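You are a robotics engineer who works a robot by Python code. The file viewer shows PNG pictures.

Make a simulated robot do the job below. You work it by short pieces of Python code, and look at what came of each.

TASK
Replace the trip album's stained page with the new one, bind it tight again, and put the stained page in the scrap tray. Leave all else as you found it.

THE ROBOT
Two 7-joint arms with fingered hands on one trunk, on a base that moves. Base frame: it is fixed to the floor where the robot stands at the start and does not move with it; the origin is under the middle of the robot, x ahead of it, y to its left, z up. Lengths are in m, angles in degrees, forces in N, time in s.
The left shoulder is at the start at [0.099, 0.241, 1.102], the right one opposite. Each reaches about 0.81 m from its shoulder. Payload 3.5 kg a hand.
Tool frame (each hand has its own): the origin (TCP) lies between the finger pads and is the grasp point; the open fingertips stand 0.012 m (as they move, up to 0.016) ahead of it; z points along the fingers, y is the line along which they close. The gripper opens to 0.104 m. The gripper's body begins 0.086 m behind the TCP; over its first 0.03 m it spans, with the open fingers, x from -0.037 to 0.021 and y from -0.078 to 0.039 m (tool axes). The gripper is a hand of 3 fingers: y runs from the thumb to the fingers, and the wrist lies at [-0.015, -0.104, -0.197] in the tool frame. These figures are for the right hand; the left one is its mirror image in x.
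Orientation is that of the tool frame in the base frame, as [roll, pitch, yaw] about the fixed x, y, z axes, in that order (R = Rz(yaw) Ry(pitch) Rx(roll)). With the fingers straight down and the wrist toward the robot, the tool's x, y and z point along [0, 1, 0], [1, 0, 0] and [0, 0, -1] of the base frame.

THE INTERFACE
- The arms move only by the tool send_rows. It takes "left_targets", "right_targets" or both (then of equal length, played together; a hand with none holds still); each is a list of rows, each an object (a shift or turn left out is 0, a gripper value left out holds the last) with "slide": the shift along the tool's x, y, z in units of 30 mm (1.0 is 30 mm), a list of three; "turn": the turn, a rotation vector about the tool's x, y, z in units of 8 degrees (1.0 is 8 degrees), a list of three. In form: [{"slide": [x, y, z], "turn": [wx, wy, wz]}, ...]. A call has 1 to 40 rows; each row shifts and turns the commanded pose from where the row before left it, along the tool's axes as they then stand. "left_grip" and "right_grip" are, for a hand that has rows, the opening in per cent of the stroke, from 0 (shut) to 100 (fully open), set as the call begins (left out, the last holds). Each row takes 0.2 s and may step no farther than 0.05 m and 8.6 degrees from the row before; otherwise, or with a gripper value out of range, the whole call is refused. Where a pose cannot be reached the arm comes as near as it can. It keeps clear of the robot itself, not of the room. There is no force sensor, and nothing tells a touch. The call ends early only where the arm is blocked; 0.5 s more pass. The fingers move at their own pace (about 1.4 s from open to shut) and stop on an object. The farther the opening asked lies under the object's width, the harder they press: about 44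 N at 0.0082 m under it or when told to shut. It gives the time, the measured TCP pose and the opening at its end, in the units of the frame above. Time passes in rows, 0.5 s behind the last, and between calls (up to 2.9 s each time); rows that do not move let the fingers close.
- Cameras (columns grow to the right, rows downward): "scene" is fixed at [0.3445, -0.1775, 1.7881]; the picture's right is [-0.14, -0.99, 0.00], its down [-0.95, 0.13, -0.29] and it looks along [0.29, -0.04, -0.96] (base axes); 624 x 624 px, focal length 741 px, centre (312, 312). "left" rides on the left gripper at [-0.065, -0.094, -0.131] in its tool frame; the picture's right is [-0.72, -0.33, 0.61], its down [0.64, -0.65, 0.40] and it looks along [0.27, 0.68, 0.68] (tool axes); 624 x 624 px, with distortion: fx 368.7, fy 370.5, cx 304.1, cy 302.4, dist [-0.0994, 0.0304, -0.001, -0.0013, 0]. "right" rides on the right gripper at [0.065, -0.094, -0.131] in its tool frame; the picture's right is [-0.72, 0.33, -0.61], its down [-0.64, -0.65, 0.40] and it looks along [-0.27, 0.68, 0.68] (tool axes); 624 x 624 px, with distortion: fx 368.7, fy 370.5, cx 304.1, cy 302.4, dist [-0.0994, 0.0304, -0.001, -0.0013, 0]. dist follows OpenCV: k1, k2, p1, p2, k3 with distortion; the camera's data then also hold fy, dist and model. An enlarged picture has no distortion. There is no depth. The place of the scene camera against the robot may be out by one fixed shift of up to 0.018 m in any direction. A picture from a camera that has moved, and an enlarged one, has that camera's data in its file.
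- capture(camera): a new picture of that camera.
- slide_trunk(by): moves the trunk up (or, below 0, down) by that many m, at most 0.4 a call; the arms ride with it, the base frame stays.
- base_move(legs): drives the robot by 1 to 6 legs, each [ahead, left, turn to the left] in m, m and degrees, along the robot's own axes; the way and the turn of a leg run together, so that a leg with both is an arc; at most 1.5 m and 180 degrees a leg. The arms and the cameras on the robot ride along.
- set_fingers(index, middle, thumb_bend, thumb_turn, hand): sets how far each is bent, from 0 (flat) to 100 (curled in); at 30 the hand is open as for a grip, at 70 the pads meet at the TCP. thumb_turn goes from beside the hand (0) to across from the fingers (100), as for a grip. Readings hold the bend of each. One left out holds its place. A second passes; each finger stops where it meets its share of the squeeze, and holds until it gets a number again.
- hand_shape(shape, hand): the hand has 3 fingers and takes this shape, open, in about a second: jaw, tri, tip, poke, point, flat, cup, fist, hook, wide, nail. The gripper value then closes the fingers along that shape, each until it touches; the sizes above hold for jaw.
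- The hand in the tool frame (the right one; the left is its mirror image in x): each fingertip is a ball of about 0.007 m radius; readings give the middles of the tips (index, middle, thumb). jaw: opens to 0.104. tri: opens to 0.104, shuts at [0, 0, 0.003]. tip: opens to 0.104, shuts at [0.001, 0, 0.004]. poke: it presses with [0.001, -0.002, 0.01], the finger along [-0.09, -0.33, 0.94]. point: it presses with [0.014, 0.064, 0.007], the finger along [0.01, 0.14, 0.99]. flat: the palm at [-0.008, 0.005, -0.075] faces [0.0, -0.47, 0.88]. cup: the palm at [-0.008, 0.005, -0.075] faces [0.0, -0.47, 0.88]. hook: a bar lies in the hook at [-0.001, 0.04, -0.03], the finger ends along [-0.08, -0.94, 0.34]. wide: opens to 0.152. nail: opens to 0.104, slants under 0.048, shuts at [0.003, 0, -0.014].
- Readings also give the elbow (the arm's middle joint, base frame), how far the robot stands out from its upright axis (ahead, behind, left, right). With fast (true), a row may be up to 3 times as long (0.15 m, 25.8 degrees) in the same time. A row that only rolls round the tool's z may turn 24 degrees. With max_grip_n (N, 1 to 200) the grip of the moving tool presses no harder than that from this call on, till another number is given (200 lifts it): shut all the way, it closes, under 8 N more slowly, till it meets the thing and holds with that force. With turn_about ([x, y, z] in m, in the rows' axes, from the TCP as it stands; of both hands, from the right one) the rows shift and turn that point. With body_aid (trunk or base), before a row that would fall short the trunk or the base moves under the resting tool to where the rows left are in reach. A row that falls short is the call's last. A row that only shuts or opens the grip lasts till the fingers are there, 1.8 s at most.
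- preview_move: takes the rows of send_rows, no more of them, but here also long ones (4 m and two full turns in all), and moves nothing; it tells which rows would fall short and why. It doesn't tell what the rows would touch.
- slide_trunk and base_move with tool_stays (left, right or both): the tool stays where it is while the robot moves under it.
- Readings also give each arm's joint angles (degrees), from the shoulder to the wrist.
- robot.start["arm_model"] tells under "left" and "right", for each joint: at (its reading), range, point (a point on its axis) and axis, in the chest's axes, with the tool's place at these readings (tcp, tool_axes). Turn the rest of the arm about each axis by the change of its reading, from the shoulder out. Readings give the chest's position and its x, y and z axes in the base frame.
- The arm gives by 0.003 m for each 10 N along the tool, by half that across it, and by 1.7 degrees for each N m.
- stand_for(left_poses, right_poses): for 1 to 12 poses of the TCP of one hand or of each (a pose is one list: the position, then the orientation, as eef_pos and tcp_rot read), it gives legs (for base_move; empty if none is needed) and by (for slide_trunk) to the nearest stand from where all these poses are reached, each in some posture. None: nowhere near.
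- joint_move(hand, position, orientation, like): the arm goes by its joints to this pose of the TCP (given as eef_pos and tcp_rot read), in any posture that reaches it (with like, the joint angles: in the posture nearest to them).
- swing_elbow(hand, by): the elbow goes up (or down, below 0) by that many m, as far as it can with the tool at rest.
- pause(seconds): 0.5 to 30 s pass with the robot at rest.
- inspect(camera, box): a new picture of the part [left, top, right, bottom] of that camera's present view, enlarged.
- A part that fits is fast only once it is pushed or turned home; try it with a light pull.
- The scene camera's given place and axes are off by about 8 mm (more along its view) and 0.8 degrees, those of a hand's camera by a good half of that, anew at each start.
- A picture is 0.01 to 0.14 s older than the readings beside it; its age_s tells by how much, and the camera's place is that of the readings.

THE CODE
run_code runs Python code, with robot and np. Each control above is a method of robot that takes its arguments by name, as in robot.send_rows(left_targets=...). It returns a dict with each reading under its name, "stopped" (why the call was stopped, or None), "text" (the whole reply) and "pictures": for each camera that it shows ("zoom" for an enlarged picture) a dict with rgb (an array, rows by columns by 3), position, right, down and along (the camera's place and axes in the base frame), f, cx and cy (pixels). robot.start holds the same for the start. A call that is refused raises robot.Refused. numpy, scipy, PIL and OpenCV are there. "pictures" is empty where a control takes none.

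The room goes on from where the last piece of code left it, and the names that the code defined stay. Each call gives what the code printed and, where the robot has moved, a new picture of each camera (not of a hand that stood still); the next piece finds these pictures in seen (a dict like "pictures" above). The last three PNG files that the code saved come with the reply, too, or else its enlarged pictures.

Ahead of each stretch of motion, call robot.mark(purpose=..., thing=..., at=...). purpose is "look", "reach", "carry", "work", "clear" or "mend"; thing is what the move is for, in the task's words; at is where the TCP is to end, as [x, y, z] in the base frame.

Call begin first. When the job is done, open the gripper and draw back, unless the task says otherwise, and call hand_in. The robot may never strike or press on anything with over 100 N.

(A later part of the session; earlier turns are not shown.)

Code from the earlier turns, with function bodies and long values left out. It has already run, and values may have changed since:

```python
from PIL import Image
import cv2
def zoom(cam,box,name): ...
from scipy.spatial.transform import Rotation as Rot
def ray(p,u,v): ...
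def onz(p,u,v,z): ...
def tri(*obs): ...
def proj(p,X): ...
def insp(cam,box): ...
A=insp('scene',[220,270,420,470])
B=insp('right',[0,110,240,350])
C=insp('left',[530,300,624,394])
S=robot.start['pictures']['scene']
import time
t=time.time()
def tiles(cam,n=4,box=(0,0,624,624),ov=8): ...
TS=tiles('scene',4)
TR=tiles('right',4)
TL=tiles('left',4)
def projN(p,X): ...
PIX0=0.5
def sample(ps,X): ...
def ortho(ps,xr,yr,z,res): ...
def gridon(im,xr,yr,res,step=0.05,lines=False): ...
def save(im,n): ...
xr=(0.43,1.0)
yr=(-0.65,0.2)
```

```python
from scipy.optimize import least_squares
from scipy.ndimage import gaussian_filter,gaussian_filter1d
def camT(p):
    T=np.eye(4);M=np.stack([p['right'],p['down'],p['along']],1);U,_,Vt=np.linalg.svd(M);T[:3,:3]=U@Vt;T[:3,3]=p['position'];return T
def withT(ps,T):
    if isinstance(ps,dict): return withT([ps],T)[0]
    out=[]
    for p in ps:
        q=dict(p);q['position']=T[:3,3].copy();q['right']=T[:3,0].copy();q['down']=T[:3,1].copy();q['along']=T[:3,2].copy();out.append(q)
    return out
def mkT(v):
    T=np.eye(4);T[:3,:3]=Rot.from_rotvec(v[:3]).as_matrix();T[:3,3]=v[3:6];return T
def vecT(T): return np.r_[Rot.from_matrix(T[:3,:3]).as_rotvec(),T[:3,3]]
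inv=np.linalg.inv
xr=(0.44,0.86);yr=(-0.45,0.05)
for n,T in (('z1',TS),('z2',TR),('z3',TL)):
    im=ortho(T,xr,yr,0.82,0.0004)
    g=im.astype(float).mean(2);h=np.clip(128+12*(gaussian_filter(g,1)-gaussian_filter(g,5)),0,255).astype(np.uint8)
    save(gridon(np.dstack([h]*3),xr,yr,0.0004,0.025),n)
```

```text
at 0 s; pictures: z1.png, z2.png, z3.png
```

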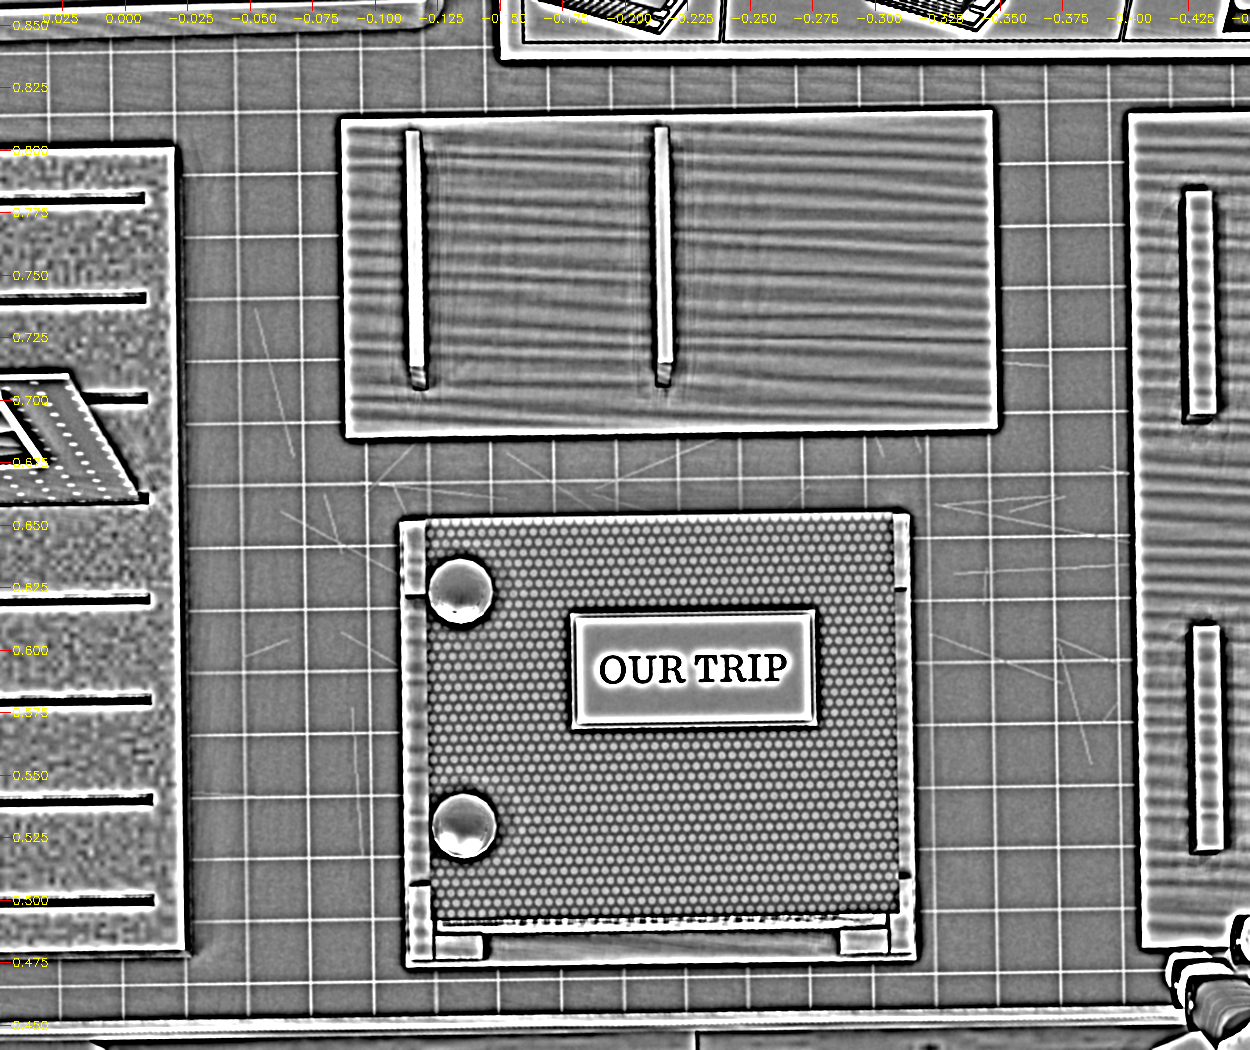

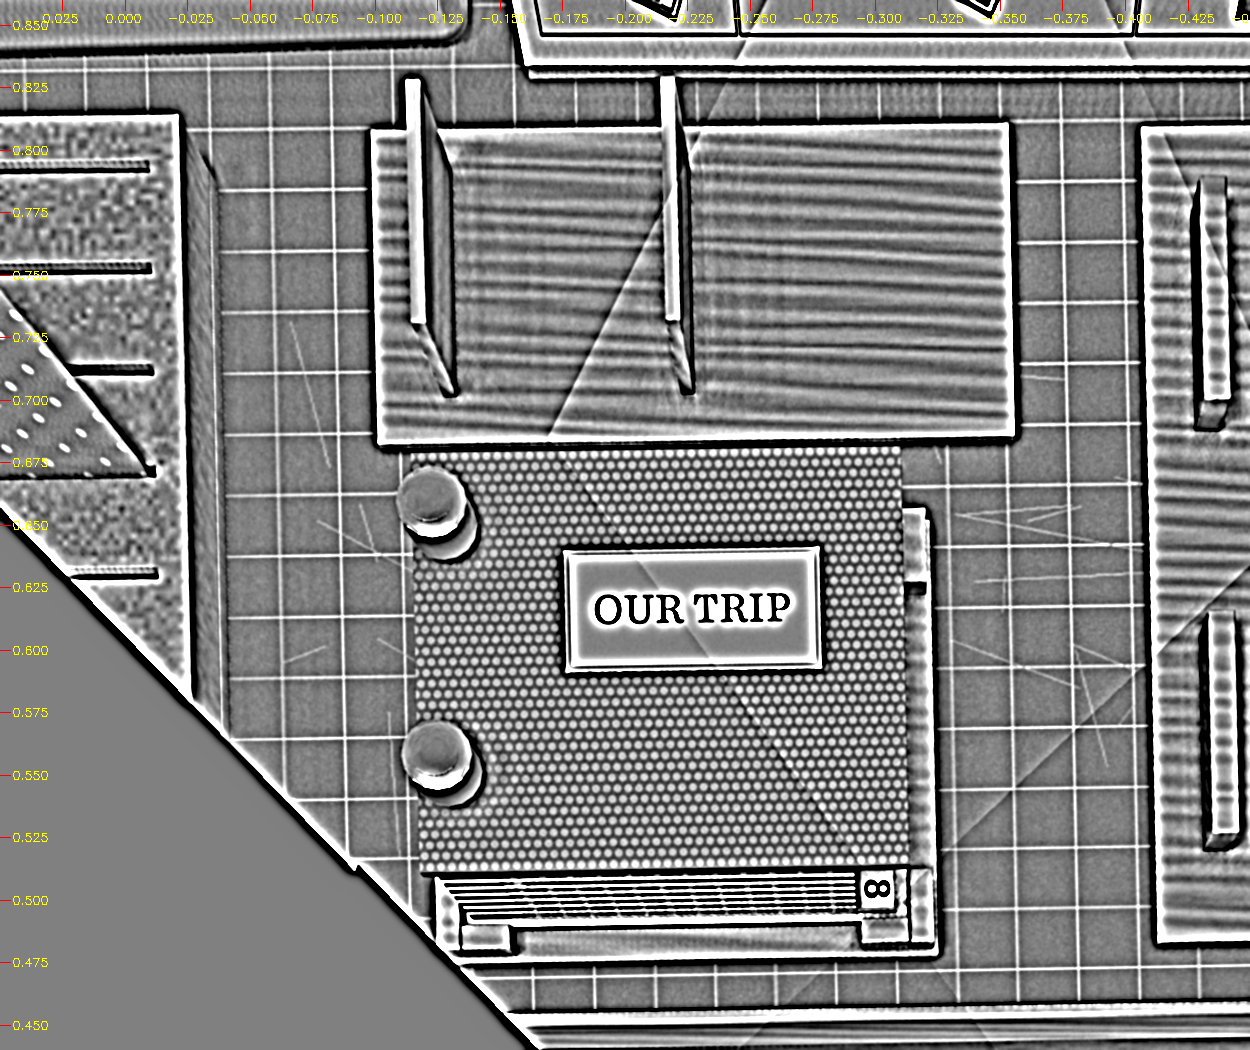

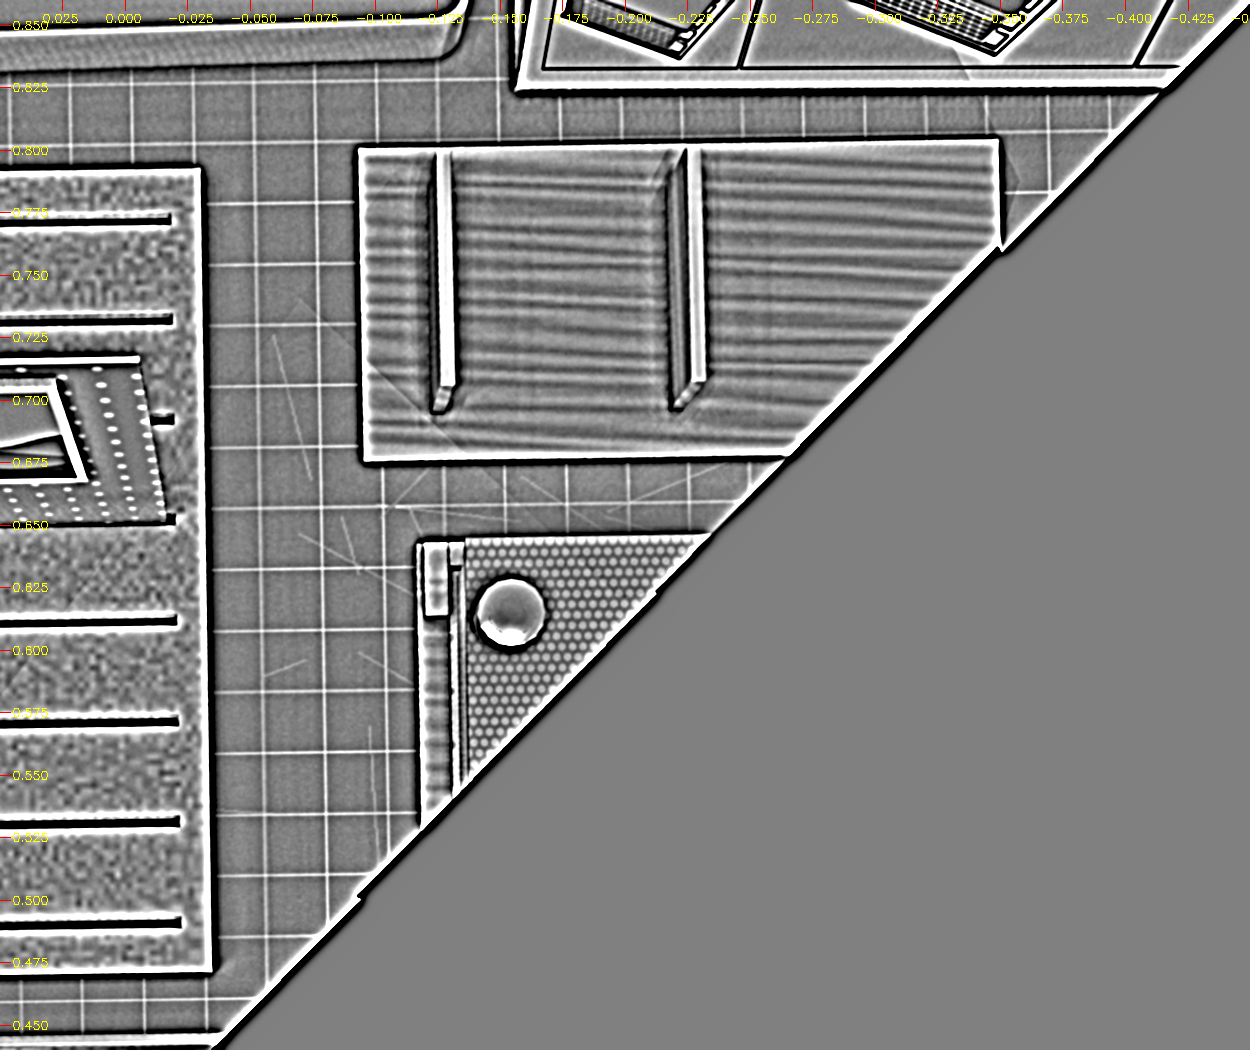

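```python
def o2w(c,r): return np.array([0.86-r*0.0004,0.05-c*0.0004,0.82])
init={'S':(TS,[((309,485),(0,0)),((304,174),(5,0)),((315,920),(-7,0)),((1052,474),(0,-12)),((1047,163),(5,-12)),((1059,909),(-7,-12))]),
'R':(TR,[((337,495),(0,0)),((332,190),(5,0)),((1070,484),(0,-12)),((1066,181),(5,-12)),((1078,908),(-7,-12)),((341,739),(-4,0))]),
'L':(TL,[((320,508),(0,0)),((316,202),(5,0)),((327,936),(-7,0)),((1049,192),(5,-12)),((566,504),(0,-4))])}
PITCH=np.array([0.025,0.025])
G0=np.array([0.66,-0.08,0.82])   # table frame: grid crossing (0,0) sits here, axes along the grid
def gpt(i,j,pitch=None):
    pitch=PITCH if pitch is None else pitch
    return G0+np.array([i*pitch[0],j*pitch[1],0])
def nrm(T,X):
    Y=(np.atleast_2d(X)-T[:3,3])@T[:3,:3];return Y[:,:2]/Y[:,2:]
def pnp(T,X,n,prior=None,fs=3e-4):
    def f(v):
        r=(nrm(T@mkT(v),X)-n).ravel()
        if prior is not None: r=np.r_[r,v*prior]
        return r
    s=least_squares(f,np.zeros(6),loss='soft_l1',f_scale=fs);T2=T@mkT(s.x)
    return T2,np.linalg.norm(nrm(T2,X)-n,axis=1)
def griddet(ps,T,rad=0.004,res=0.0002,irange=range(-8,18),jrange=range(-22,10)):
    ps=withT(ps,T);obs=[]
    H=0.007;k=np.arange(-H,H+1e-9,res);N=len(k)
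    for i in irange:
        for j in jrange:
            c=gpt(i,j)
            ok=[]
            for p in ps:
                u,v,z=projN(p,c[None]);h,w=p['rgb'].shape[:2]
                if z[0]>0 and 5<u[0]<w-5 and 5<v[0]<h-5: ok.append((min(u[0],v[0],w-u[0],h-v[0]),p))
            if not ok: continue
            p=max(ok,key=lambda a:a[0])[1]
            X=np.stack(list(np.meshgrid(c[0]+k,c[1]+k,indexing='ij'))+[np.full((N,N),c[2])],-1)
            im=sample(p,X).astype(float)
            blue=(im[...,2]>im[...,0]*1.15+3)&(im[...,2]>im[...,1]*1.05)
            if blue.mean()<0.97: continue
            g=im.mean(2);g=gaussian_filter(g,1.5)-gaussian_filter(g,8)
            d=[]
            for ax in (1,0):
                pr=np.median(g,axis=ax);pr=gaussian_filter1d(pr,1.5);m=np.abs(k)<=rad
                a=np.argmax(np.where(m,pr,-1e9))
                if pr[a]<1.0 or not(m[a-1] and m[a+1]): break
                d.append(k[a]+res*0.5*(pr[a-1]-pr[a+1])/(pr[a-1]-2*pr[a]+pr[a+1]))
            if len(d)==2: obs.append(((i,j),nrm(T,c+[d[0],d[1],0])[0]))
    return obs
TG={};OB={}
for k,(ps,l) in init.items():
    T=camT(ps[0]);n=nrm(T,np.array([o2w(*a) for a,b in l]));X=np.array([gpt(*b) for a,b in l])
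    T,e=pnp(T,X,n)
    for it in range(2):
        ob=griddet(ps,T);X=np.array([gpt(*a) for a,b in ob]);n=np.array([b for a,b in ob]);T,e=pnp(T,X,n)
    print(k,len(ob),np.median(e),e.max(),T[:3,3],camT(ps[0])[:3,3]);TG[k]=T;OB[k]=[o for o,ee in zip(ob,e) if ee<1e-3]
def f(v):
    r=[]
    for a,k in enumerate('SRL'):
        X=np.array([gpt(*ij,pitch=[0.025*(1+v[18]),0.025]) for ij,b in OB[k]]);n=np.array([b for ij,b in OB[k]])
        r.append((nrm(TG[k]@mkT(v[6*a:6*a+6]),X)-n).ravel())
    return np.concatenate(r)
s=least_squares(f,np.zeros(19),loss='soft_l1',f_scale=2e-4);print(s.x,np.std(s.fun))
for a,k in enumerate('SRL'):
    T=TG[k]@mkT(s.x[6*a:6*a+6]);D=camT(init[k][0][0])@inv(T);print(k,np.degrees(vecT(D)[:3]),(D@np.r_[G0,1])[:3],T[:3,3]-camT(init[k][0][0])[:3,3])
```

```text
S 128 0.0001849623019048075 0.0003805957981554227 [ 0.3275 -0.1793  1.7867] [ 0.3445 -0.1775  1.7881]
R 81 0.0003227045933818405 0.0008277418340197444 [ 0.2676 -0.2999  1.2104] [ 0.2846 -0.3104  1.1982]
L 71 0.00023710169016568462 0.0012473206904038657 [ 0.4653 -0.0449  1.3393] [ 0.471  -0.0472  1.3313]
[-0.0012 -0.0001 -0.0001  0.0001 -0.0012  0.0001 -0.0002 -0.0006 -0.0002  0.0003 -0.0002  0.0001 -0.0003  0.0003  0.0001 -0.0001 -0.0001  0.0003
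 -0.0008] 0.00021559231215102288
S [0.1133 0.4488 0.8352] [ 0.6668 -0.0712  0.8188] [-0.0159 -0.0021 -0.0012]
R [ 0.4043 -0.0801  1.1741] [ 0.6726 -0.0796  0.8098] [-0.0167  0.0103  0.0124]
L [0.0583 0.5593 0.8462] [ 0.6608 -0.079   0.8102] [-0.0054  0.0024  0.0079]
at 0 s; pictures: none, as the robot has not moved
```

```python
G0n=np.array([0.666,-0.079,0.810])
for k in TG: TG[k][:3,3]+=G0n-G0
G0=G0n
TS_=withT(TS,TG['S']);TR_=withT(TR,TG['R']);TL_=withT(TL,TG['L'])
A_=withT(A,TG['S']);B_=withT(B,TG['R']);C_=withT(C,TG['L'])
for n,a,b in [('cBL',(107,479),(55,210)),('cBR',(548,412),(453,503)),('cTR',(482,57),(607,318)),('lTL',(203,181),(374,183)),('lTR',(425,150),(529,315)),('lBR',(443,251),(485,364)),('lBL',(219,285),(312,224)),('capfar',(100,175),(311,93)),('capnear',(128,386),(160,174)),('baseBR',(571,453),(424,574))]:
    print(n,tri((A_,*a),(B_,*b)))
print('cTL',tri((A_,62,117),(C_,184,207)))
print('capfar',tri((A_,100,175),(C_,393,252),(B_,311,93)))
def plane(ps,o,ex,ey,w,h,res):
    # o: top-left point; ex: picture right; ey: picture down
    a=np.arange(0,w,res);b=np.arange(0,h,res)
    X=np.array(o)[None,None]+b[:,None,None]*np.array(ey)[None,None]+a[None,:,None]*np.array(ex)[None,None]
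    return sample(ps,X)
xr=(0.47,0.67);yr=(-0.34,-0.10)
ZS=tiles('scene',2,(225,275,410,445));ZS_=withT(ZS,TG['S'])
ZR=tiles('right',3,(0,110,240,350));ZR_=withT(ZR,TG['R'])
save(gridon(ortho(ZS_,xr,yr,0.85,0.0002),xr,yr,0.0002,0.01),'z1')
save(gridon(ortho(ZR_,xr,yr,0.85,0.0002),xr,yr,0.0002,0.01),'z2')
```

```text
cBL (array([ 0.4843, -0.1295,  0.8515]), [0.3, 0.3])
cBR (array([ 0.483 , -0.3081,  0.859 ]), [0.3, 0.3])
cTR (array([ 0.6361, -0.3083,  0.8554]), [0.3, 0.3])
lTL (array([ 0.6007, -0.1848,  0.8534]), [0.0, 0.0])
lTR (array([ 0.5993, -0.2778,  0.8555]), [0.1, 0.1])
lBR (array([ 0.5556, -0.2783,  0.8559]), [0.4, 0.4])
lBL (array([ 0.5554, -0.185 ,  0.855 ]), [0.0, 0.0])
capfar (array([ 0.6053, -0.143 ,  0.8671]), [0.4, 0.4])
capnear (array([ 0.517 , -0.1429,  0.8663]), [0.3, 0.3])
baseBR (array([ 0.4716, -0.3201,  0.8148]), [0.2, 0.2])
cTL (array([ 0.6379, -0.1302,  0.8515]), [0.1, 0.1])
capfar (array([ 0.605 , -0.1434,  0.868 ]), [0.3, 0.7, 0.8])
at 0 s; pictures: z1.png, z2.png
```

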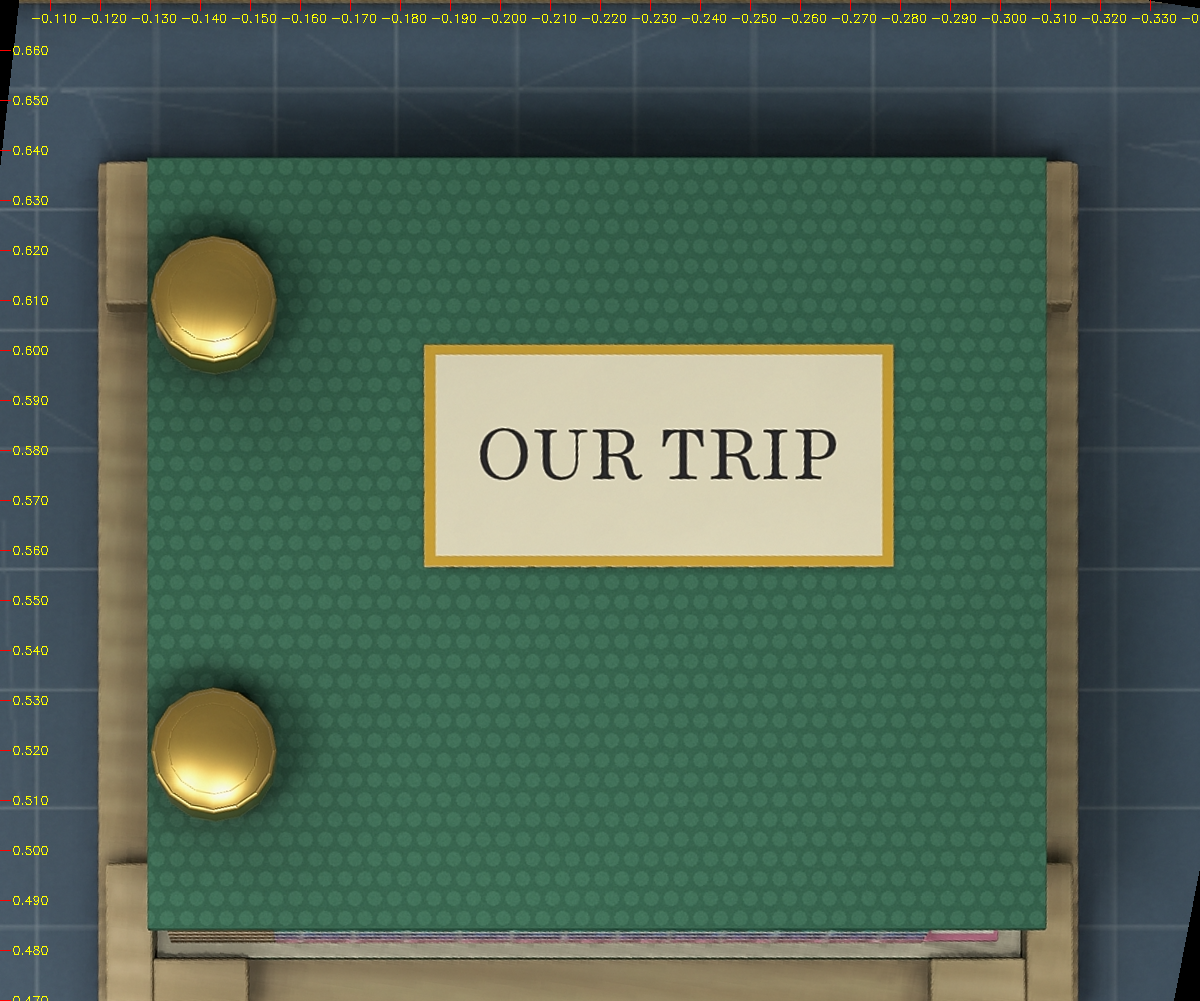

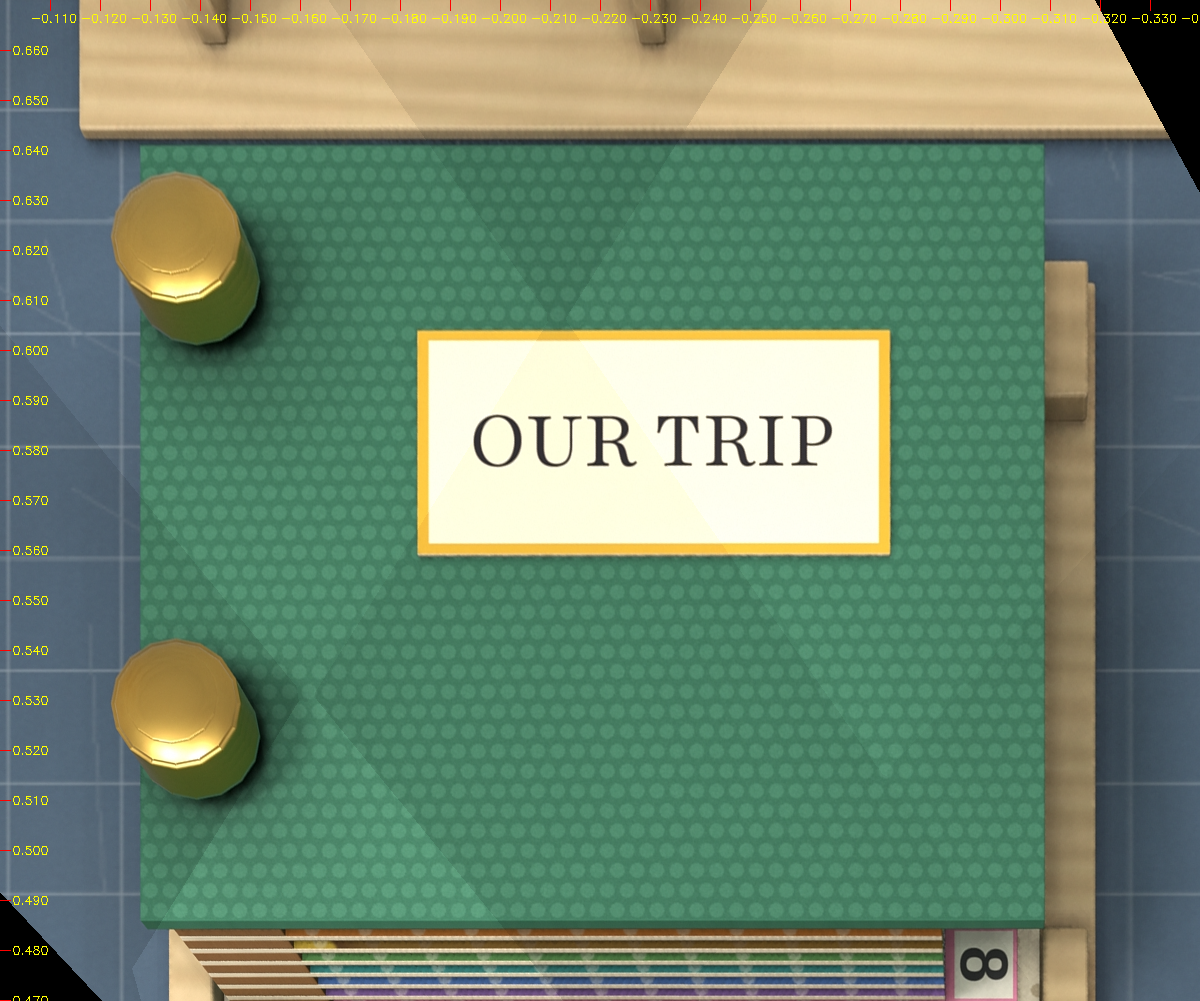

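```python
def ticks(im,u0,du,v0,dv,step):
    # u = u0+du*col ; v = v0+dv*row
    im=im.copy();h,w=im.shape[:2]
    a,b=sorted((u0,u0+du*w))
    for u in np.arange(np.ceil(a/step)*step,b,step):
        c=int(round((u-u0)/du));cv2.line(im,(c,0),(c,8),(255,0,0),1);cv2.putText(im,'%.3f'%u,(c-20,20),0,0.35,(255,0,255),1)
    a,b=sorted((v0,v0+dv*h))
    for v in np.arange(np.ceil(a/step)*step,b,step):
        r=int(round((v-v0)/dv));cv2.line(im,(0,r),(8,r),(255,0,0),1);cv2.putText(im,'%.3f'%v,(10,r+4),0,0.35,(255,0,255),1)
    return im
def front(ps,x,yr,zr,res,step=0.01):
    return ticks(plane(ps,[x,yr[1],zr[1]],[0,-1,0],[0,0,-1],yr[1]-yr[0],zr[1]-zr[0],res),yr[1],-res,zr[1],-res,step)
def side(ps,y,xr,zr,res,step=0.01):
    return ticks(plane(ps,[xr[0],y,zr[1]],[1,0,0],[0,0,-1],xr[1]-xr[0],zr[1]-zr[0],res),xr[0],res,zr[1],-res,step)
def top(ps,z,xr,yr,res,step=0.01):
    return ticks(plane(ps,[xr[1],yr[1],z],[0,-1,0],[-1,0,0],yr[1]-yr[0],xr[1]-xr[0],res),yr[1],-res,xr[1],-res,step)
ZP=withT(tiles('scene',2,(20,260,180,350)),TG['S']);ZPL=withT(tiles('left',2,(330,335,490,460)),TG['L'])
P1=withT(insp('scene',[20,230,180,390]),TG['S']);P2=withT(insp('left',[330,320,490,480]),TG['L'])
for n,a,b in [('pageTR',(437,203),(427,124)),('pageBR',(529,324),(562,239)),('photoTR',(358,238),(372,207)),('photoBR',(421,301),(459,257)),('photoBL',(122,346),(224,425)),('tabR',(108,232),(140,309)),('slotR',(538,316),(568,231)),('slotL',(87,386),(222,479))]:
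    print(n,tri((P1,*a),(P2,*b)))
save(front(ZR_,0.487,(-0.33,-0.11),(0.80,0.88),0.00015),'z1')
save(front(ZPL,0.6485,(-0.04,0.16),(0.81,1.01),0.0002),'z2')
```

```text
pageTR (array([ 0.6478, -0.0173,  0.9715]), [0.2, 0.2])
pageBR (array([ 0.6517, -0.018 ,  0.8376]), [0.2, 0.2])
photoTR (array([0.6483, 0.0113, 0.9503]), [0.0, 0.0])
photoBR (array([0.6493, 0.0081, 0.8827]), [0.1, 0.1])
photoBL (array([0.6438, 0.1006, 0.8964]), [0.2, 0.2])
tabR (array([0.6443, 0.0726, 0.9937]), [0.7, 0.7])
slotR (array([ 0.6545, -0.021 ,  0.8347]), [0.4, 0.4])
slotL (array([0.6565, 0.1359, 0.8244]), [0.2, 0.2])
at 0 s; pictures: z1.png, z2.png
```

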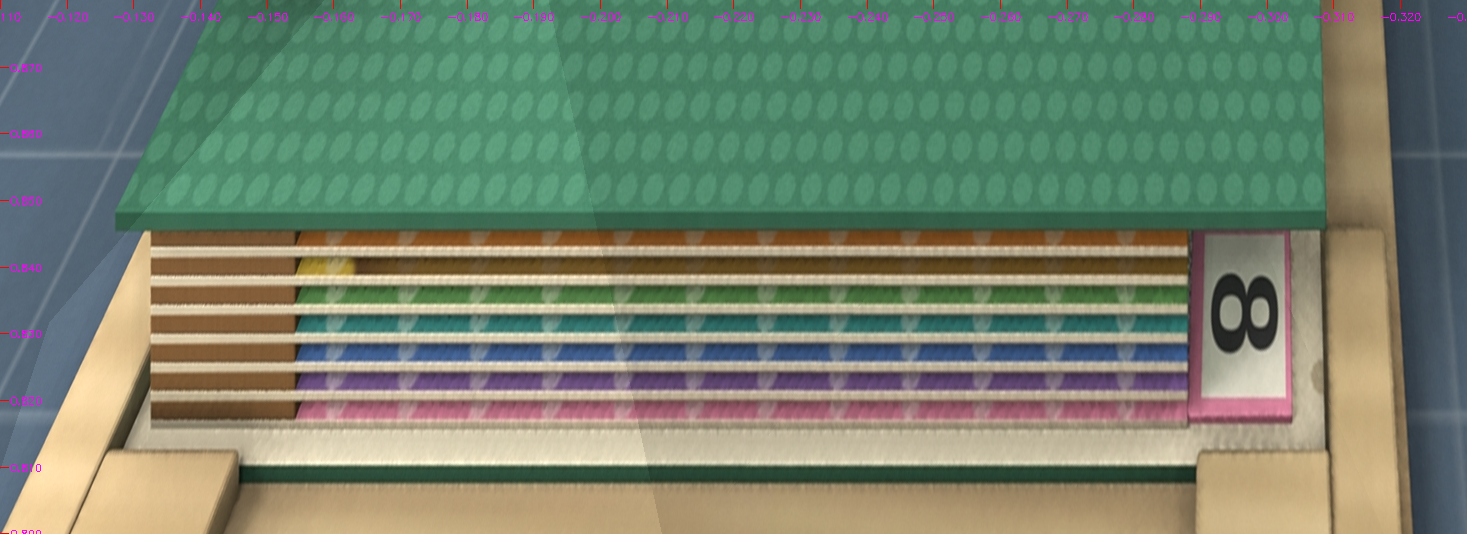

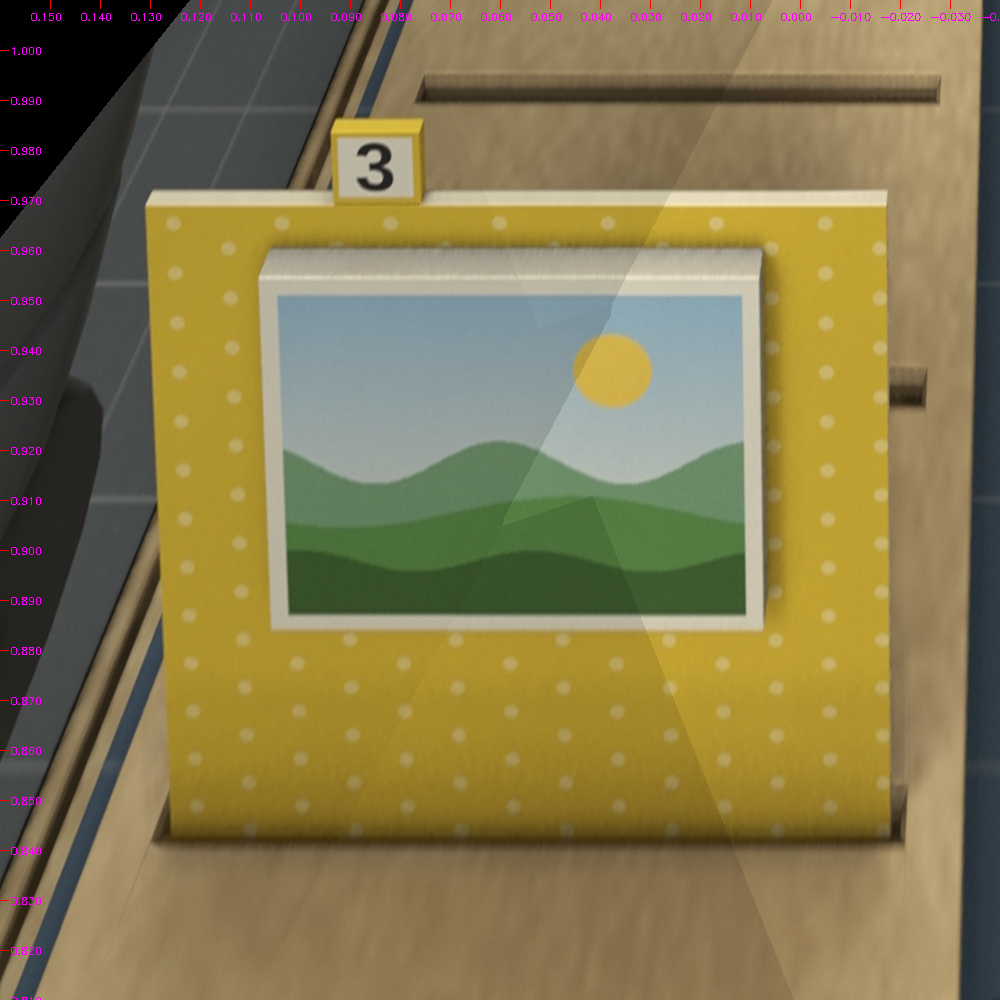

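```python
from scipy.spatial.transform import Slerp
from scipy.interpolate import PchipInterpolator
last=robot.start
def Tpose(pos,rpy):
    T=np.eye(4);T[:3,:3]=Rot.from_euler('xyz',rpy,degrees=True).as_matrix();T[:3,3]=pos;return T
def rpy(T): return Rot.from_matrix(T[:3,:3]).as_euler('xyz',degrees=True)
def cur(h): return Tpose(last[h+'_eef_pos'],last[h+'_tcp_rot'])
def down(pos,yaw=90): return Tpose(pos,[180,0,yaw])
def tr(x=0,y=0,z=0):
    T=np.eye(4);T[:3,3]=[x,y,z];return T
def rot(ax,deg):
    T=np.eye(4);T[:3,:3]=Rot.from_euler(ax,deg,degrees=True).as_matrix();return T
BW=tr(*G0)@rot('z',0.95)@tr(*-G0)
def rows_of(T0,Ts):
    rows=[]
    for T in Ts:
        D=inv(T0)@T;rows.append({'slide':[float(v) for v in D[:3,3]/0.03],'turn':[float(v) for v in np.degrees(Rot.from_matrix(D[:3,:3]).as_rotvec())/8]});T0=T
    return rows
def smooth(Ts,step=0.03,astep=7.0,ease=2.0,nmin=1):
    # flowing path through the poses Ts (first is the start)
    P=np.array([T[:3,3] for T in Ts]);Rs=Rot.from_matrix(np.array([T[:3,:3] for T in Ts]))
    d=[max(np.linalg.norm(P[i+1]-P[i])/step,np.degrees((Rs[i].inv()*Rs[i+1]).magnitude())/astep,1e-3) for i in range(len(Ts)-1)]
    s=np.r_[0,np.cumsum(d)];L=s[-1]
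    f=PchipInterpolator(s,P) if len(Ts)>2 else (lambda t:P[0]+np.outer(np.atleast_1d(t)/L,P[1]-P[0]))
    sl=Slerp(s,Rs)
    # re-measure along the curve
    tt=np.linspace(0,L,400);PP=f(tt);RR=sl(tt)
    dd=np.maximum(np.linalg.norm(np.diff(PP,axis=0),axis=1)/step,np.degrees((RR[:-1].inv()*RR[1:]).magnitude())/astep)+1e-9
    ss=np.r_[0,np.cumsum(dd)];L2=ss[-1]
    n=max(nmin,int(np.ceil(L2)))
    while True:
        k=np.arange(n);v=np.minimum(1,np.minimum(k+1,n-k)/(ease+1)) if ease>0 else np.ones(n)
        if v.sum()>=L2-1e-6: break
        n+=1
    t=np.clip(np.interp(np.cumsum(v)/v.sum()*L2,ss,tt),0,L);out=[]
    for p,r in zip(f(t),sl(t).as_matrix()):
        T=np.eye(4);T[:3,:3]=r;T[:3,3]=p;out.append(T)
    return out
def show(r,h=None):
    for hh in ([h] if h else ['left','right']):
        T=inv(BW)@cur(hh)
        print(hh,'W',T[:3,3],rpy(T).round(2),'w',r[hh+'_width'],r[hh+'_shape'],r[hh+'_bend'],'q',r[hh+'_joint angles'],'\n   tips',r[hh+'_fingertips'])
    print('t',r['clock'],'stopped',r['stopped'],'chest',r['chest position'],'base',r['robot x, y, heading'])
def prev(h,Ts,T0=None):
    r=robot.preview_move(**{h+'_targets':rows_of(cur(h) if T0 is None else T0,Ts)});print(r['text']);return r
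capN=np.array([0.517,-0.143]);capF=np.array([0.605,-0.143])
for c in (capN,capF):
    Ts=[BW@down([*c,0.92],70),BW@down([*c,0.866],70)]+[BW@down([*c,0.866],y) for y in range(80,270,10)]
    prev('right',Ts)
    Ts=[BW@down([*c,0.92],70),BW@down([*c,0.866],70)]+[BW@down([*c,0.866],y) for y in range(60,-60,-10)]
    r=prev('right',Ts)
print({k:v for k,v in r.items() if k!='text'})
```

```text
every row is in reach
right fingertips at the last pose, as now bent (base frame): [[0.46, -0.142, 0.863], [0.462, -0.125, 0.862], [0.577, -0.155, 0.864]]
right hand would fall short: row 14 (row 14: joint 3, 7 at its end (1 is at the shoulder); short by 0.001 m and 9.0 degrees; another posture of the arm reaches the last pose; with body_aid the robot looks for a place from which the rows are in reach)
right fingertips at the last pose, as now bent (base frame): [[0.478, -0.188, 0.863], [0.467, -0.175, 0.862], [0.563, -0.107, 0.864]]
right hand would fall short: row 17, 18, 19, 20, 21 (row 17: the arm is stretched; short by 0.001 m and 4.0 degrees; no clear posture reaches the last pose from here; it does with the base 0.1 m ahead and 0.0 to the left; it does with the tool turned by [-5.0, -30.0, 0.0] degrees about the base axes; with body_aid the robot looks for a place from which the rows are in reach)
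right fingertips at the last pose, as now bent (base frame): [[0.548, -0.141, 0.863], [0.55, -0.124, 0.862], [0.665, -0.153, 0.864]]
right hand would fall short: row 13, 14 (row 13: joint 6 at its end (1 is at the shoulder); short by 0.002 m and 6.0 degrees; the last pose is in reach with the trunk moved by -0.1 m; with body_aid the robot looks for a place from which the rows are in reach)
right fingertips at the last pose, as now bent (base frame): [[0.566, -0.186, 0.863], [0.555, -0.174, 0.862], [0.651, -0.105, 0.864]]
{'stopped': None, 'right hand would fall short': 'row 13, 14 (row 13: joint 6 at its end (1 is at the shoulder); short by 0.002 m and 6.0 degrees; the last pose is in reach with the trunk moved by -0.1 m; with body_aid the robot looks for a place from which the rows are in reach)', 'right fingertips at the last pose, as now bent (base frame)': [[0.566, -0.186, 0.863], [0.555, -0.174, 0.862], [0.651, -0.105, 0.864]], 'pictures': {}}
at 0 s; pictures: scene
```

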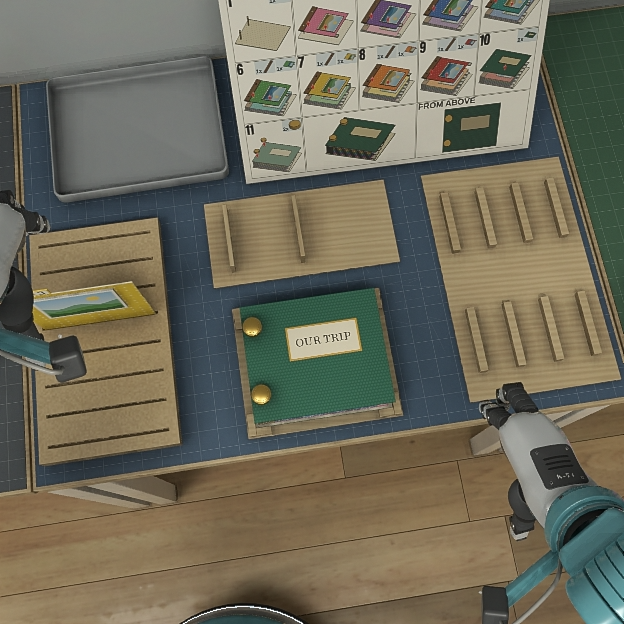

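```python
Zm=withT(insp('scene',[195,130,405,340]),TG['S'])
ZM=withT(tiles('scene',2,(195,170,405,295)),TG['S'])
save(top(TS_,0.835,(0.64,1.05),(-0.40,0.17),0.0005,0.02),'z1')
save(top(TS_,0.825,(0.44,0.84),(-0.64,-0.34),0.0004,0.02),'z2')
save(np.vstack([side(TR_,-0.129,(0.66,0.84),(0.80,0.86),0.0002),side(TR_,-0.227,(0.66,0.84),(0.80,0.86),0.0002),side(TL_,-0.223,(0.66,0.84),(0.80,0.86),0.0002)]),'z3')
def P6(T): return [float(v) for v in np.r_[T[:3,3],rpy(T)]]
def Taxes(pos,y,z):
    y=np.array(y,float);z=np.array(z,float);z/=np.linalg.norm(z);y-=z*(y@z);y/=np.linalg.norm(y)
    T=np.eye(4);T[:3,:3]=np.stack([np.cross(y,z),y,z],1);T[:3,3]=pos;return T
cands={'cover rest':down([0.74,-0.19,0.83]),'ribs far':down([0.73,-0.48,0.82]),'ribs near':down([0.56,-0.48,0.82]),'rib4':down([0.56,-0.58,0.83],180),'tray':down([0.91,-0.01,0.83]),'newpage':Taxes([0.665,0.056,0.92],[0,1,0],[1,0,0]),'newpage up':Taxes([0.665,0.056,0.96],[0,1,0],[1,0,0]),'album':down([0.561,-0.21,0.835])}
for k,T in cands.items():
    print(k,robot.stand_for(right_poses=[P6(BW@T)])['text'])
print(robot.stand_for(right_poses=[P6(BW@T) for T in cands.values()])['text'])
print(robot.stand_for(left_poses=[P6(BW@cands[k]) for k in ('newpage','album')])['text'])
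```

```text
cover rest legs: [[0.075, 0.0, 0.0]]
by: 0.0
ribs far legs: [[0.075, -0.075, 0.0]]
by: -0.1
ribs near legs: []
by: 0.0
rib4 legs: [[0.15, -0.15, 0.0]]
by: 0.0
tray legs: [[0.225, 0.0, 0.0], [0.0, 0.0, 15.0]]
by: 0.0
code14:13: UserWarning: Gimbal lock detected. Setting third angle to zero since it is not possible to uniquely determine all angles.
  print(k,robot.stand_for(right_poses=[P6(BW@T)])['text'])
newpage legs: []
by: 0.0
newpage up legs: []
by: 0.0
album legs: []
by: 0.0
code14:14: UserWarning: Gimbal lock detected. Setting third angle to zero since it is not possible to uniquely determine all angles.
  print(robot.stand_for(right_poses=[P6(BW@T) for T in cands.values()])['text'])
legs: [[0.3, -0.15, 0.0], [0.0, 0.0, 60.0]]
by: 0.2
code14:15: UserWarning: Gimbal lock detected. Setting third angle to zero since it is not possible to uniquely determine all angles.
  print(robot.stand_for(left_poses=[P6(BW@cands[k]) for k in ('newpage','album')])['text'])
legs: [[0.075, -0.075, 0.0]]
by: 0.0
at 0 s; pictures: scene, z1.png, z2.png, z3.png
```

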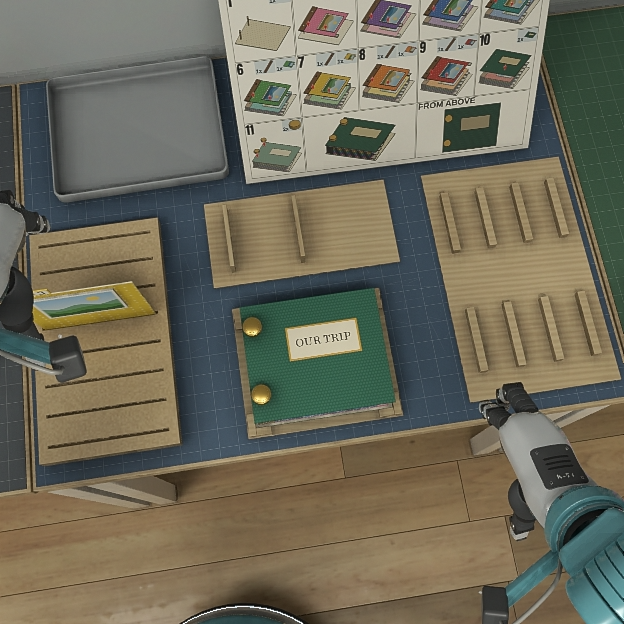

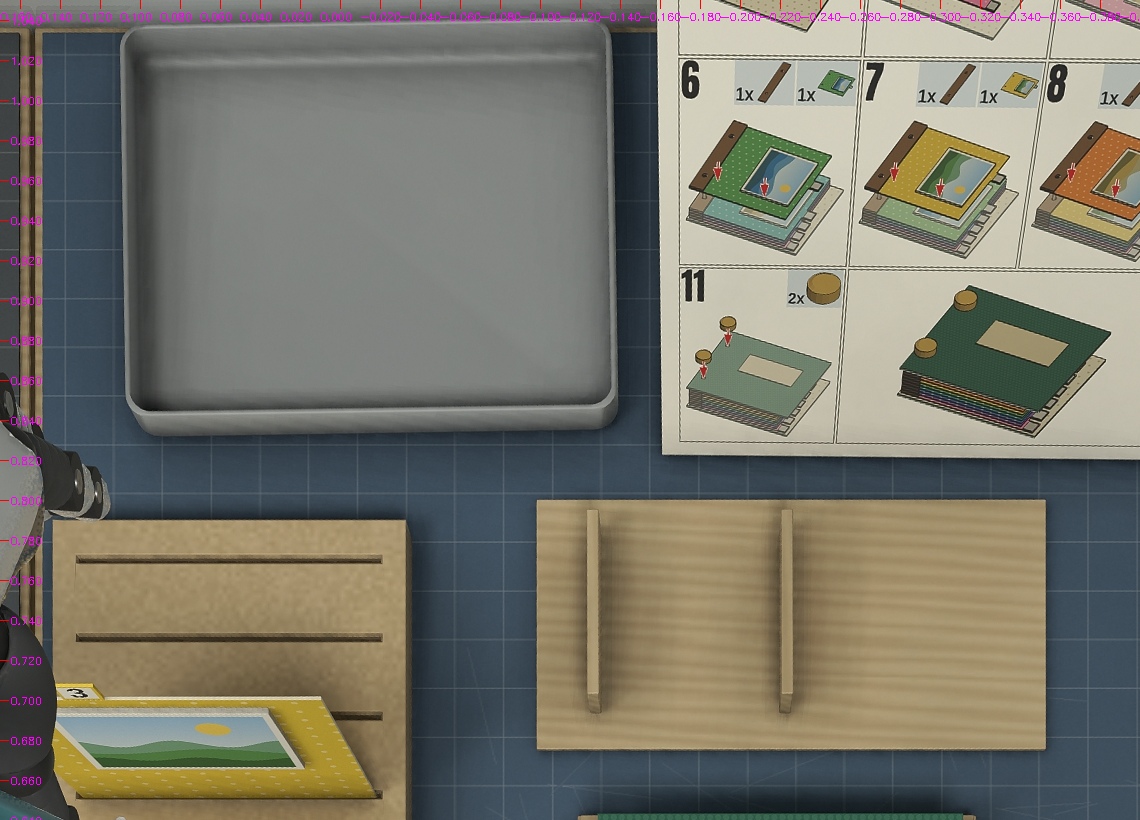

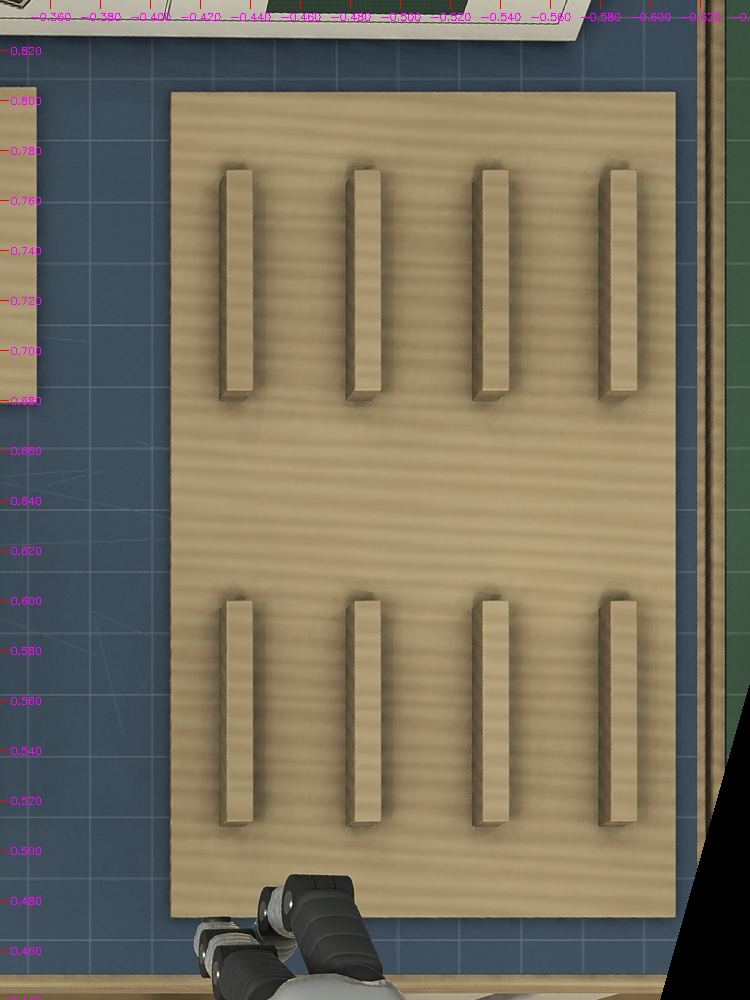

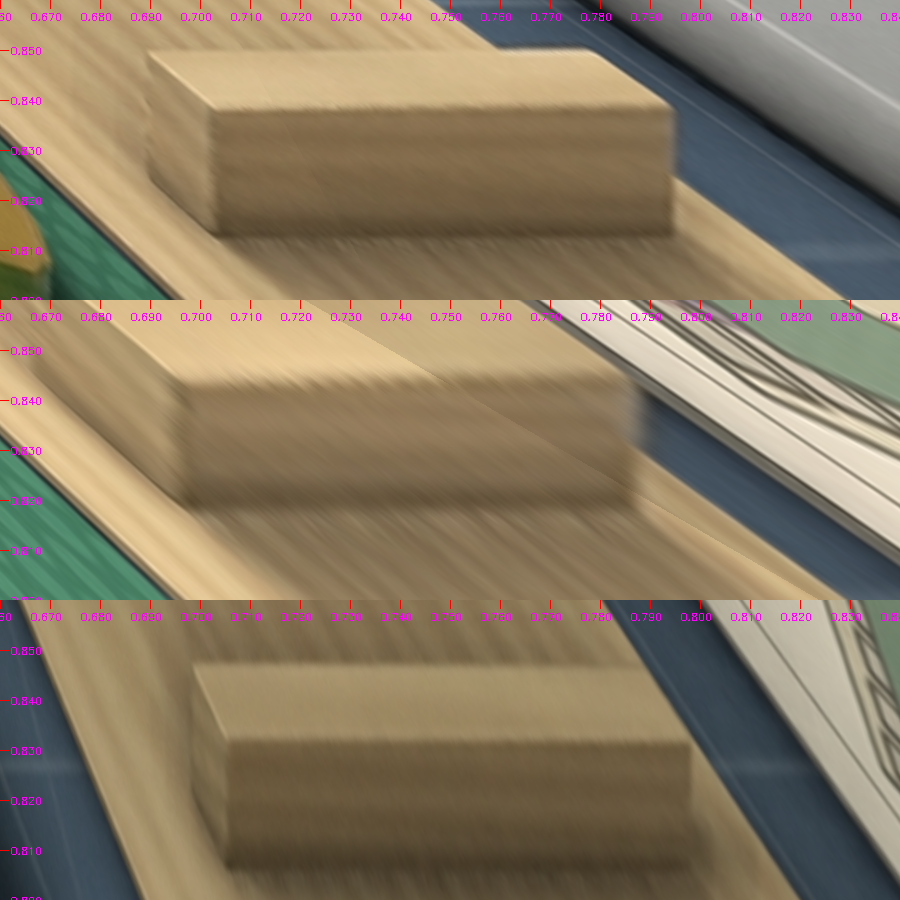

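```python
import warnings;warnings.filterwarnings('ignore')
AM=robot.start['arm_model']
def chestT(r=None):
    r=last if r is None else r
    T=np.eye(4);M=np.array(r['chest axes']).T;U,_,Vt=np.linalg.svd(M);T[:3,:3]=U@Vt;T[:3,3]=r['chest position'];return T
def fk(h,q,pts=False):
    m=AM[h];T=np.eye(4);P=[]
    for i in range(7):
        a=np.array(m['axis'][i]);a=a/np.linalg.norm(a);p=np.array(m['point'][i]);P.append((T@np.r_[p,1])[:3])
        J=np.eye(4);J[:3,:3]=Rot.from_rotvec(a*np.radians(q[i]-m['at'][i])).as_matrix();J[:3,3]=p-J[:3,:3]@p;T=T@J
    E=np.eye(4);M=np.array(m['tool_axes']).T;U,_,Vt=np.linalg.svd(M);E[:3,:3]=U@Vt;E[:3,3]=m['tcp']
    return (T@E,np.array(P)) if pts else T@E
def ik(h,T,q0,C=None):
    C=chestT() if C is None else C
    Tc=inv(C)@T;lo,hi=np.array(AM[h]['range']).T;mid=(lo+hi)/2;hw=(hi-lo)/2
    def f(q):
        v=vecT(inv(Tc)@fk(h,q));return np.r_[v[:3]*200,v[3:]*1000,0.3*((q-mid)/hw)**3,0.002*(q-q0)]
    s=least_squares(f,np.clip(q0,lo+.1,hi-.1),bounds=(lo,hi))
    v=vecT(inv(Tc)@fk(h,s.x));return s.x,np.linalg.norm(v[3:])*1000,np.degrees(np.linalg.norm(v[:3])),np.min(np.minimum(s.x-lo,hi-s.x))
print((chestT()@fk('right',last['right_joint angles']))[:3,3])
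cands={'album':down([0.561,-0.21,0.835]),'capN50':down([*capN,0.866],50),'capN220':down([*capN,0.866],220),'capF50':down([*capF,0.866],50),'capF220':down([*capF,0.866],220),'spacer':down([0.561,-0.143,0.83],180),'cover rest':down([0.737,-0.19,0.825]),'ribs far':down([0.728,-0.48,0.815]),'ribs near':down([0.556,-0.48,0.815]),'rib4':down([0.556,-0.589,0.815],180),'newpage':Taxes([0.665,0.056,0.92],[0,1,0],[1,0,0]),'tray':down([0.93,-0.01,0.84])}
for sh in ([0,0],[0.1,-0.06],[0.14,-0.1]):
    print(sh);C=tr(*sh,0)@chestT()
    for k,T in cands.items():
        q,e,ea,m=ik('right',BW@T,np.array([40,50,20,90,70,-70,30.]),C);print('  %-10s'%k,q.round(0),'err %.1f %.1f marg %.0f'%(e,ea,m))
```

```text
[ 0.3778 -0.3734  1.0668]
[0, 0]
  album      [ 57.  42. -45. 114.  34. -87.  48.] err 0.0 0.0 marg 28
  capN50     [  99.   30.  -94.  115.   54. -107.  120.] err 0.0 0.0 marg 8
  capN220    [  83.   29.  -62.   73.  106. -101.  -86.] err 0.0 0.0 marg 14
  capF50     [  90.   24.  -80.   92.   42. -104.  100.] err 0.0 0.0 marg 11
  capF220    [  97.    3.  -71.   11.  103. -107. -118.] err 2.5 0.8 marg 8
  spacer     [ 69.  30. -46.  79.  87. -85. -56.] err 0.0 0.0 marg 30
  cover rest [ 75.  14. -41.  55.  29. -68.  23.] err 0.0 0.0 marg 37
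  ribs far   [ 89.  29. -45.  11.  67. -49. -29.] err 7.1 1.9 marg 9
  ribs near  [ 34.  60. -10.  90.  59. -65.   4.] err 0.0 0.0 marg 50
  rib4       [  88.   48.  -52.   11.   89.  -97. -128.] err 38.6 12.4 marg 9
  newpage    [ 55.  12. -58.  92. -16. -26. -34.] err 0.0 0.0 marg 35
  tray       [ 91. -11. -63.  11.  34. -30.  36.] err 120.3 20.6 marg 9
[0.1, -0.06]
  album      [ 61.  43. -61. 135.  31. -98.  70.] err 0.0 0.0 marg 9
  capN50     [ 113.   15. -107.  127.   71. -105.  150.] err 0.0 0.0 marg 10
  capN220    [ 75.  32. -60. 102. 104. -93. -64.] err 0.0 0.0 marg 22
  capF50     [ 105.   18.  -99.  110.   60. -106.  129.] err 0.0 0.0 marg 9
  capF220    [ 82.  22. -62.  75. 103. -98. -79.] err 0.0 0.0 marg 17
  spacer     [ 61.  35. -50. 107.  81. -80. -34.] err 0.0 0.0 marg 35
  cover rest [ 66.  22. -50.  90.  27. -84.  44.] err 0.0 0.0 marg 31
  ribs far   [ 52.  46. -22.  80.  48. -69.   7.] err 0.0 0.0 marg 46
  ribs near  [ -2.  62.  15. 120.  53. -67.  21.] err 0.0 0.0 marg 24
  rib4       [  65.   62.  -37.   46.  100. -105. -110.] err 0.0 0.0 marg 10
  newpage    [ 51.   8. -70. 105. -30. -44. -26.] err 0.0 0.0 marg 31
  tray       [ 92. -18. -71.  11.  40. -39.  41.] err 63.9 13.5 marg 5
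[0.14, -0.1]
  album      [  71.   38.  -76.  140.   31. -104.   85.] err 0.0 0.0 marg 4
  capN50     [ 117.    3. -108.  126.   79. -103.  161.] err 0.0 0.0 marg 11
  capN220    [ 74.  28. -62. 110. 100. -89. -54.] err 0.0 0.0 marg 26
  capF50     [ 110.    9. -104.  112.   68. -105.  140.] err 0.0 0.0 marg 10
  capF220    [ 80.  21. -63.  85. 102. -94. -69.] err 0.0 0.0 marg 21
  spacer     [ 61.  32. -54. 115.  76. -78. -23.] err 0.0 0.0 marg 29
  cover rest [ 66.  21. -56.  98.  26. -89.  54.] err 0.0 0.0 marg 26
  ribs far   [ 45.  51. -23.  96.  46. -72.  19.] err 0.0 0.0 marg 43
  ribs near  [-10.  57.  20. 133.  48. -72.  26.] err 0.0 0.0 marg 11
  rib4       [ 39.  71. -21.  73. 108. -97. -98.] err 0.0 0.0 marg 18
  newpage    [ 52.   2. -77. 104. -35. -52. -23.] err 0.0 0.0 marg 25
  tray       [ 91. -23. -60.  11.  28. -44.  44.] err 50.9 11.4 marg 0
at 0 s; pictures: none, as the robot has not moved
```

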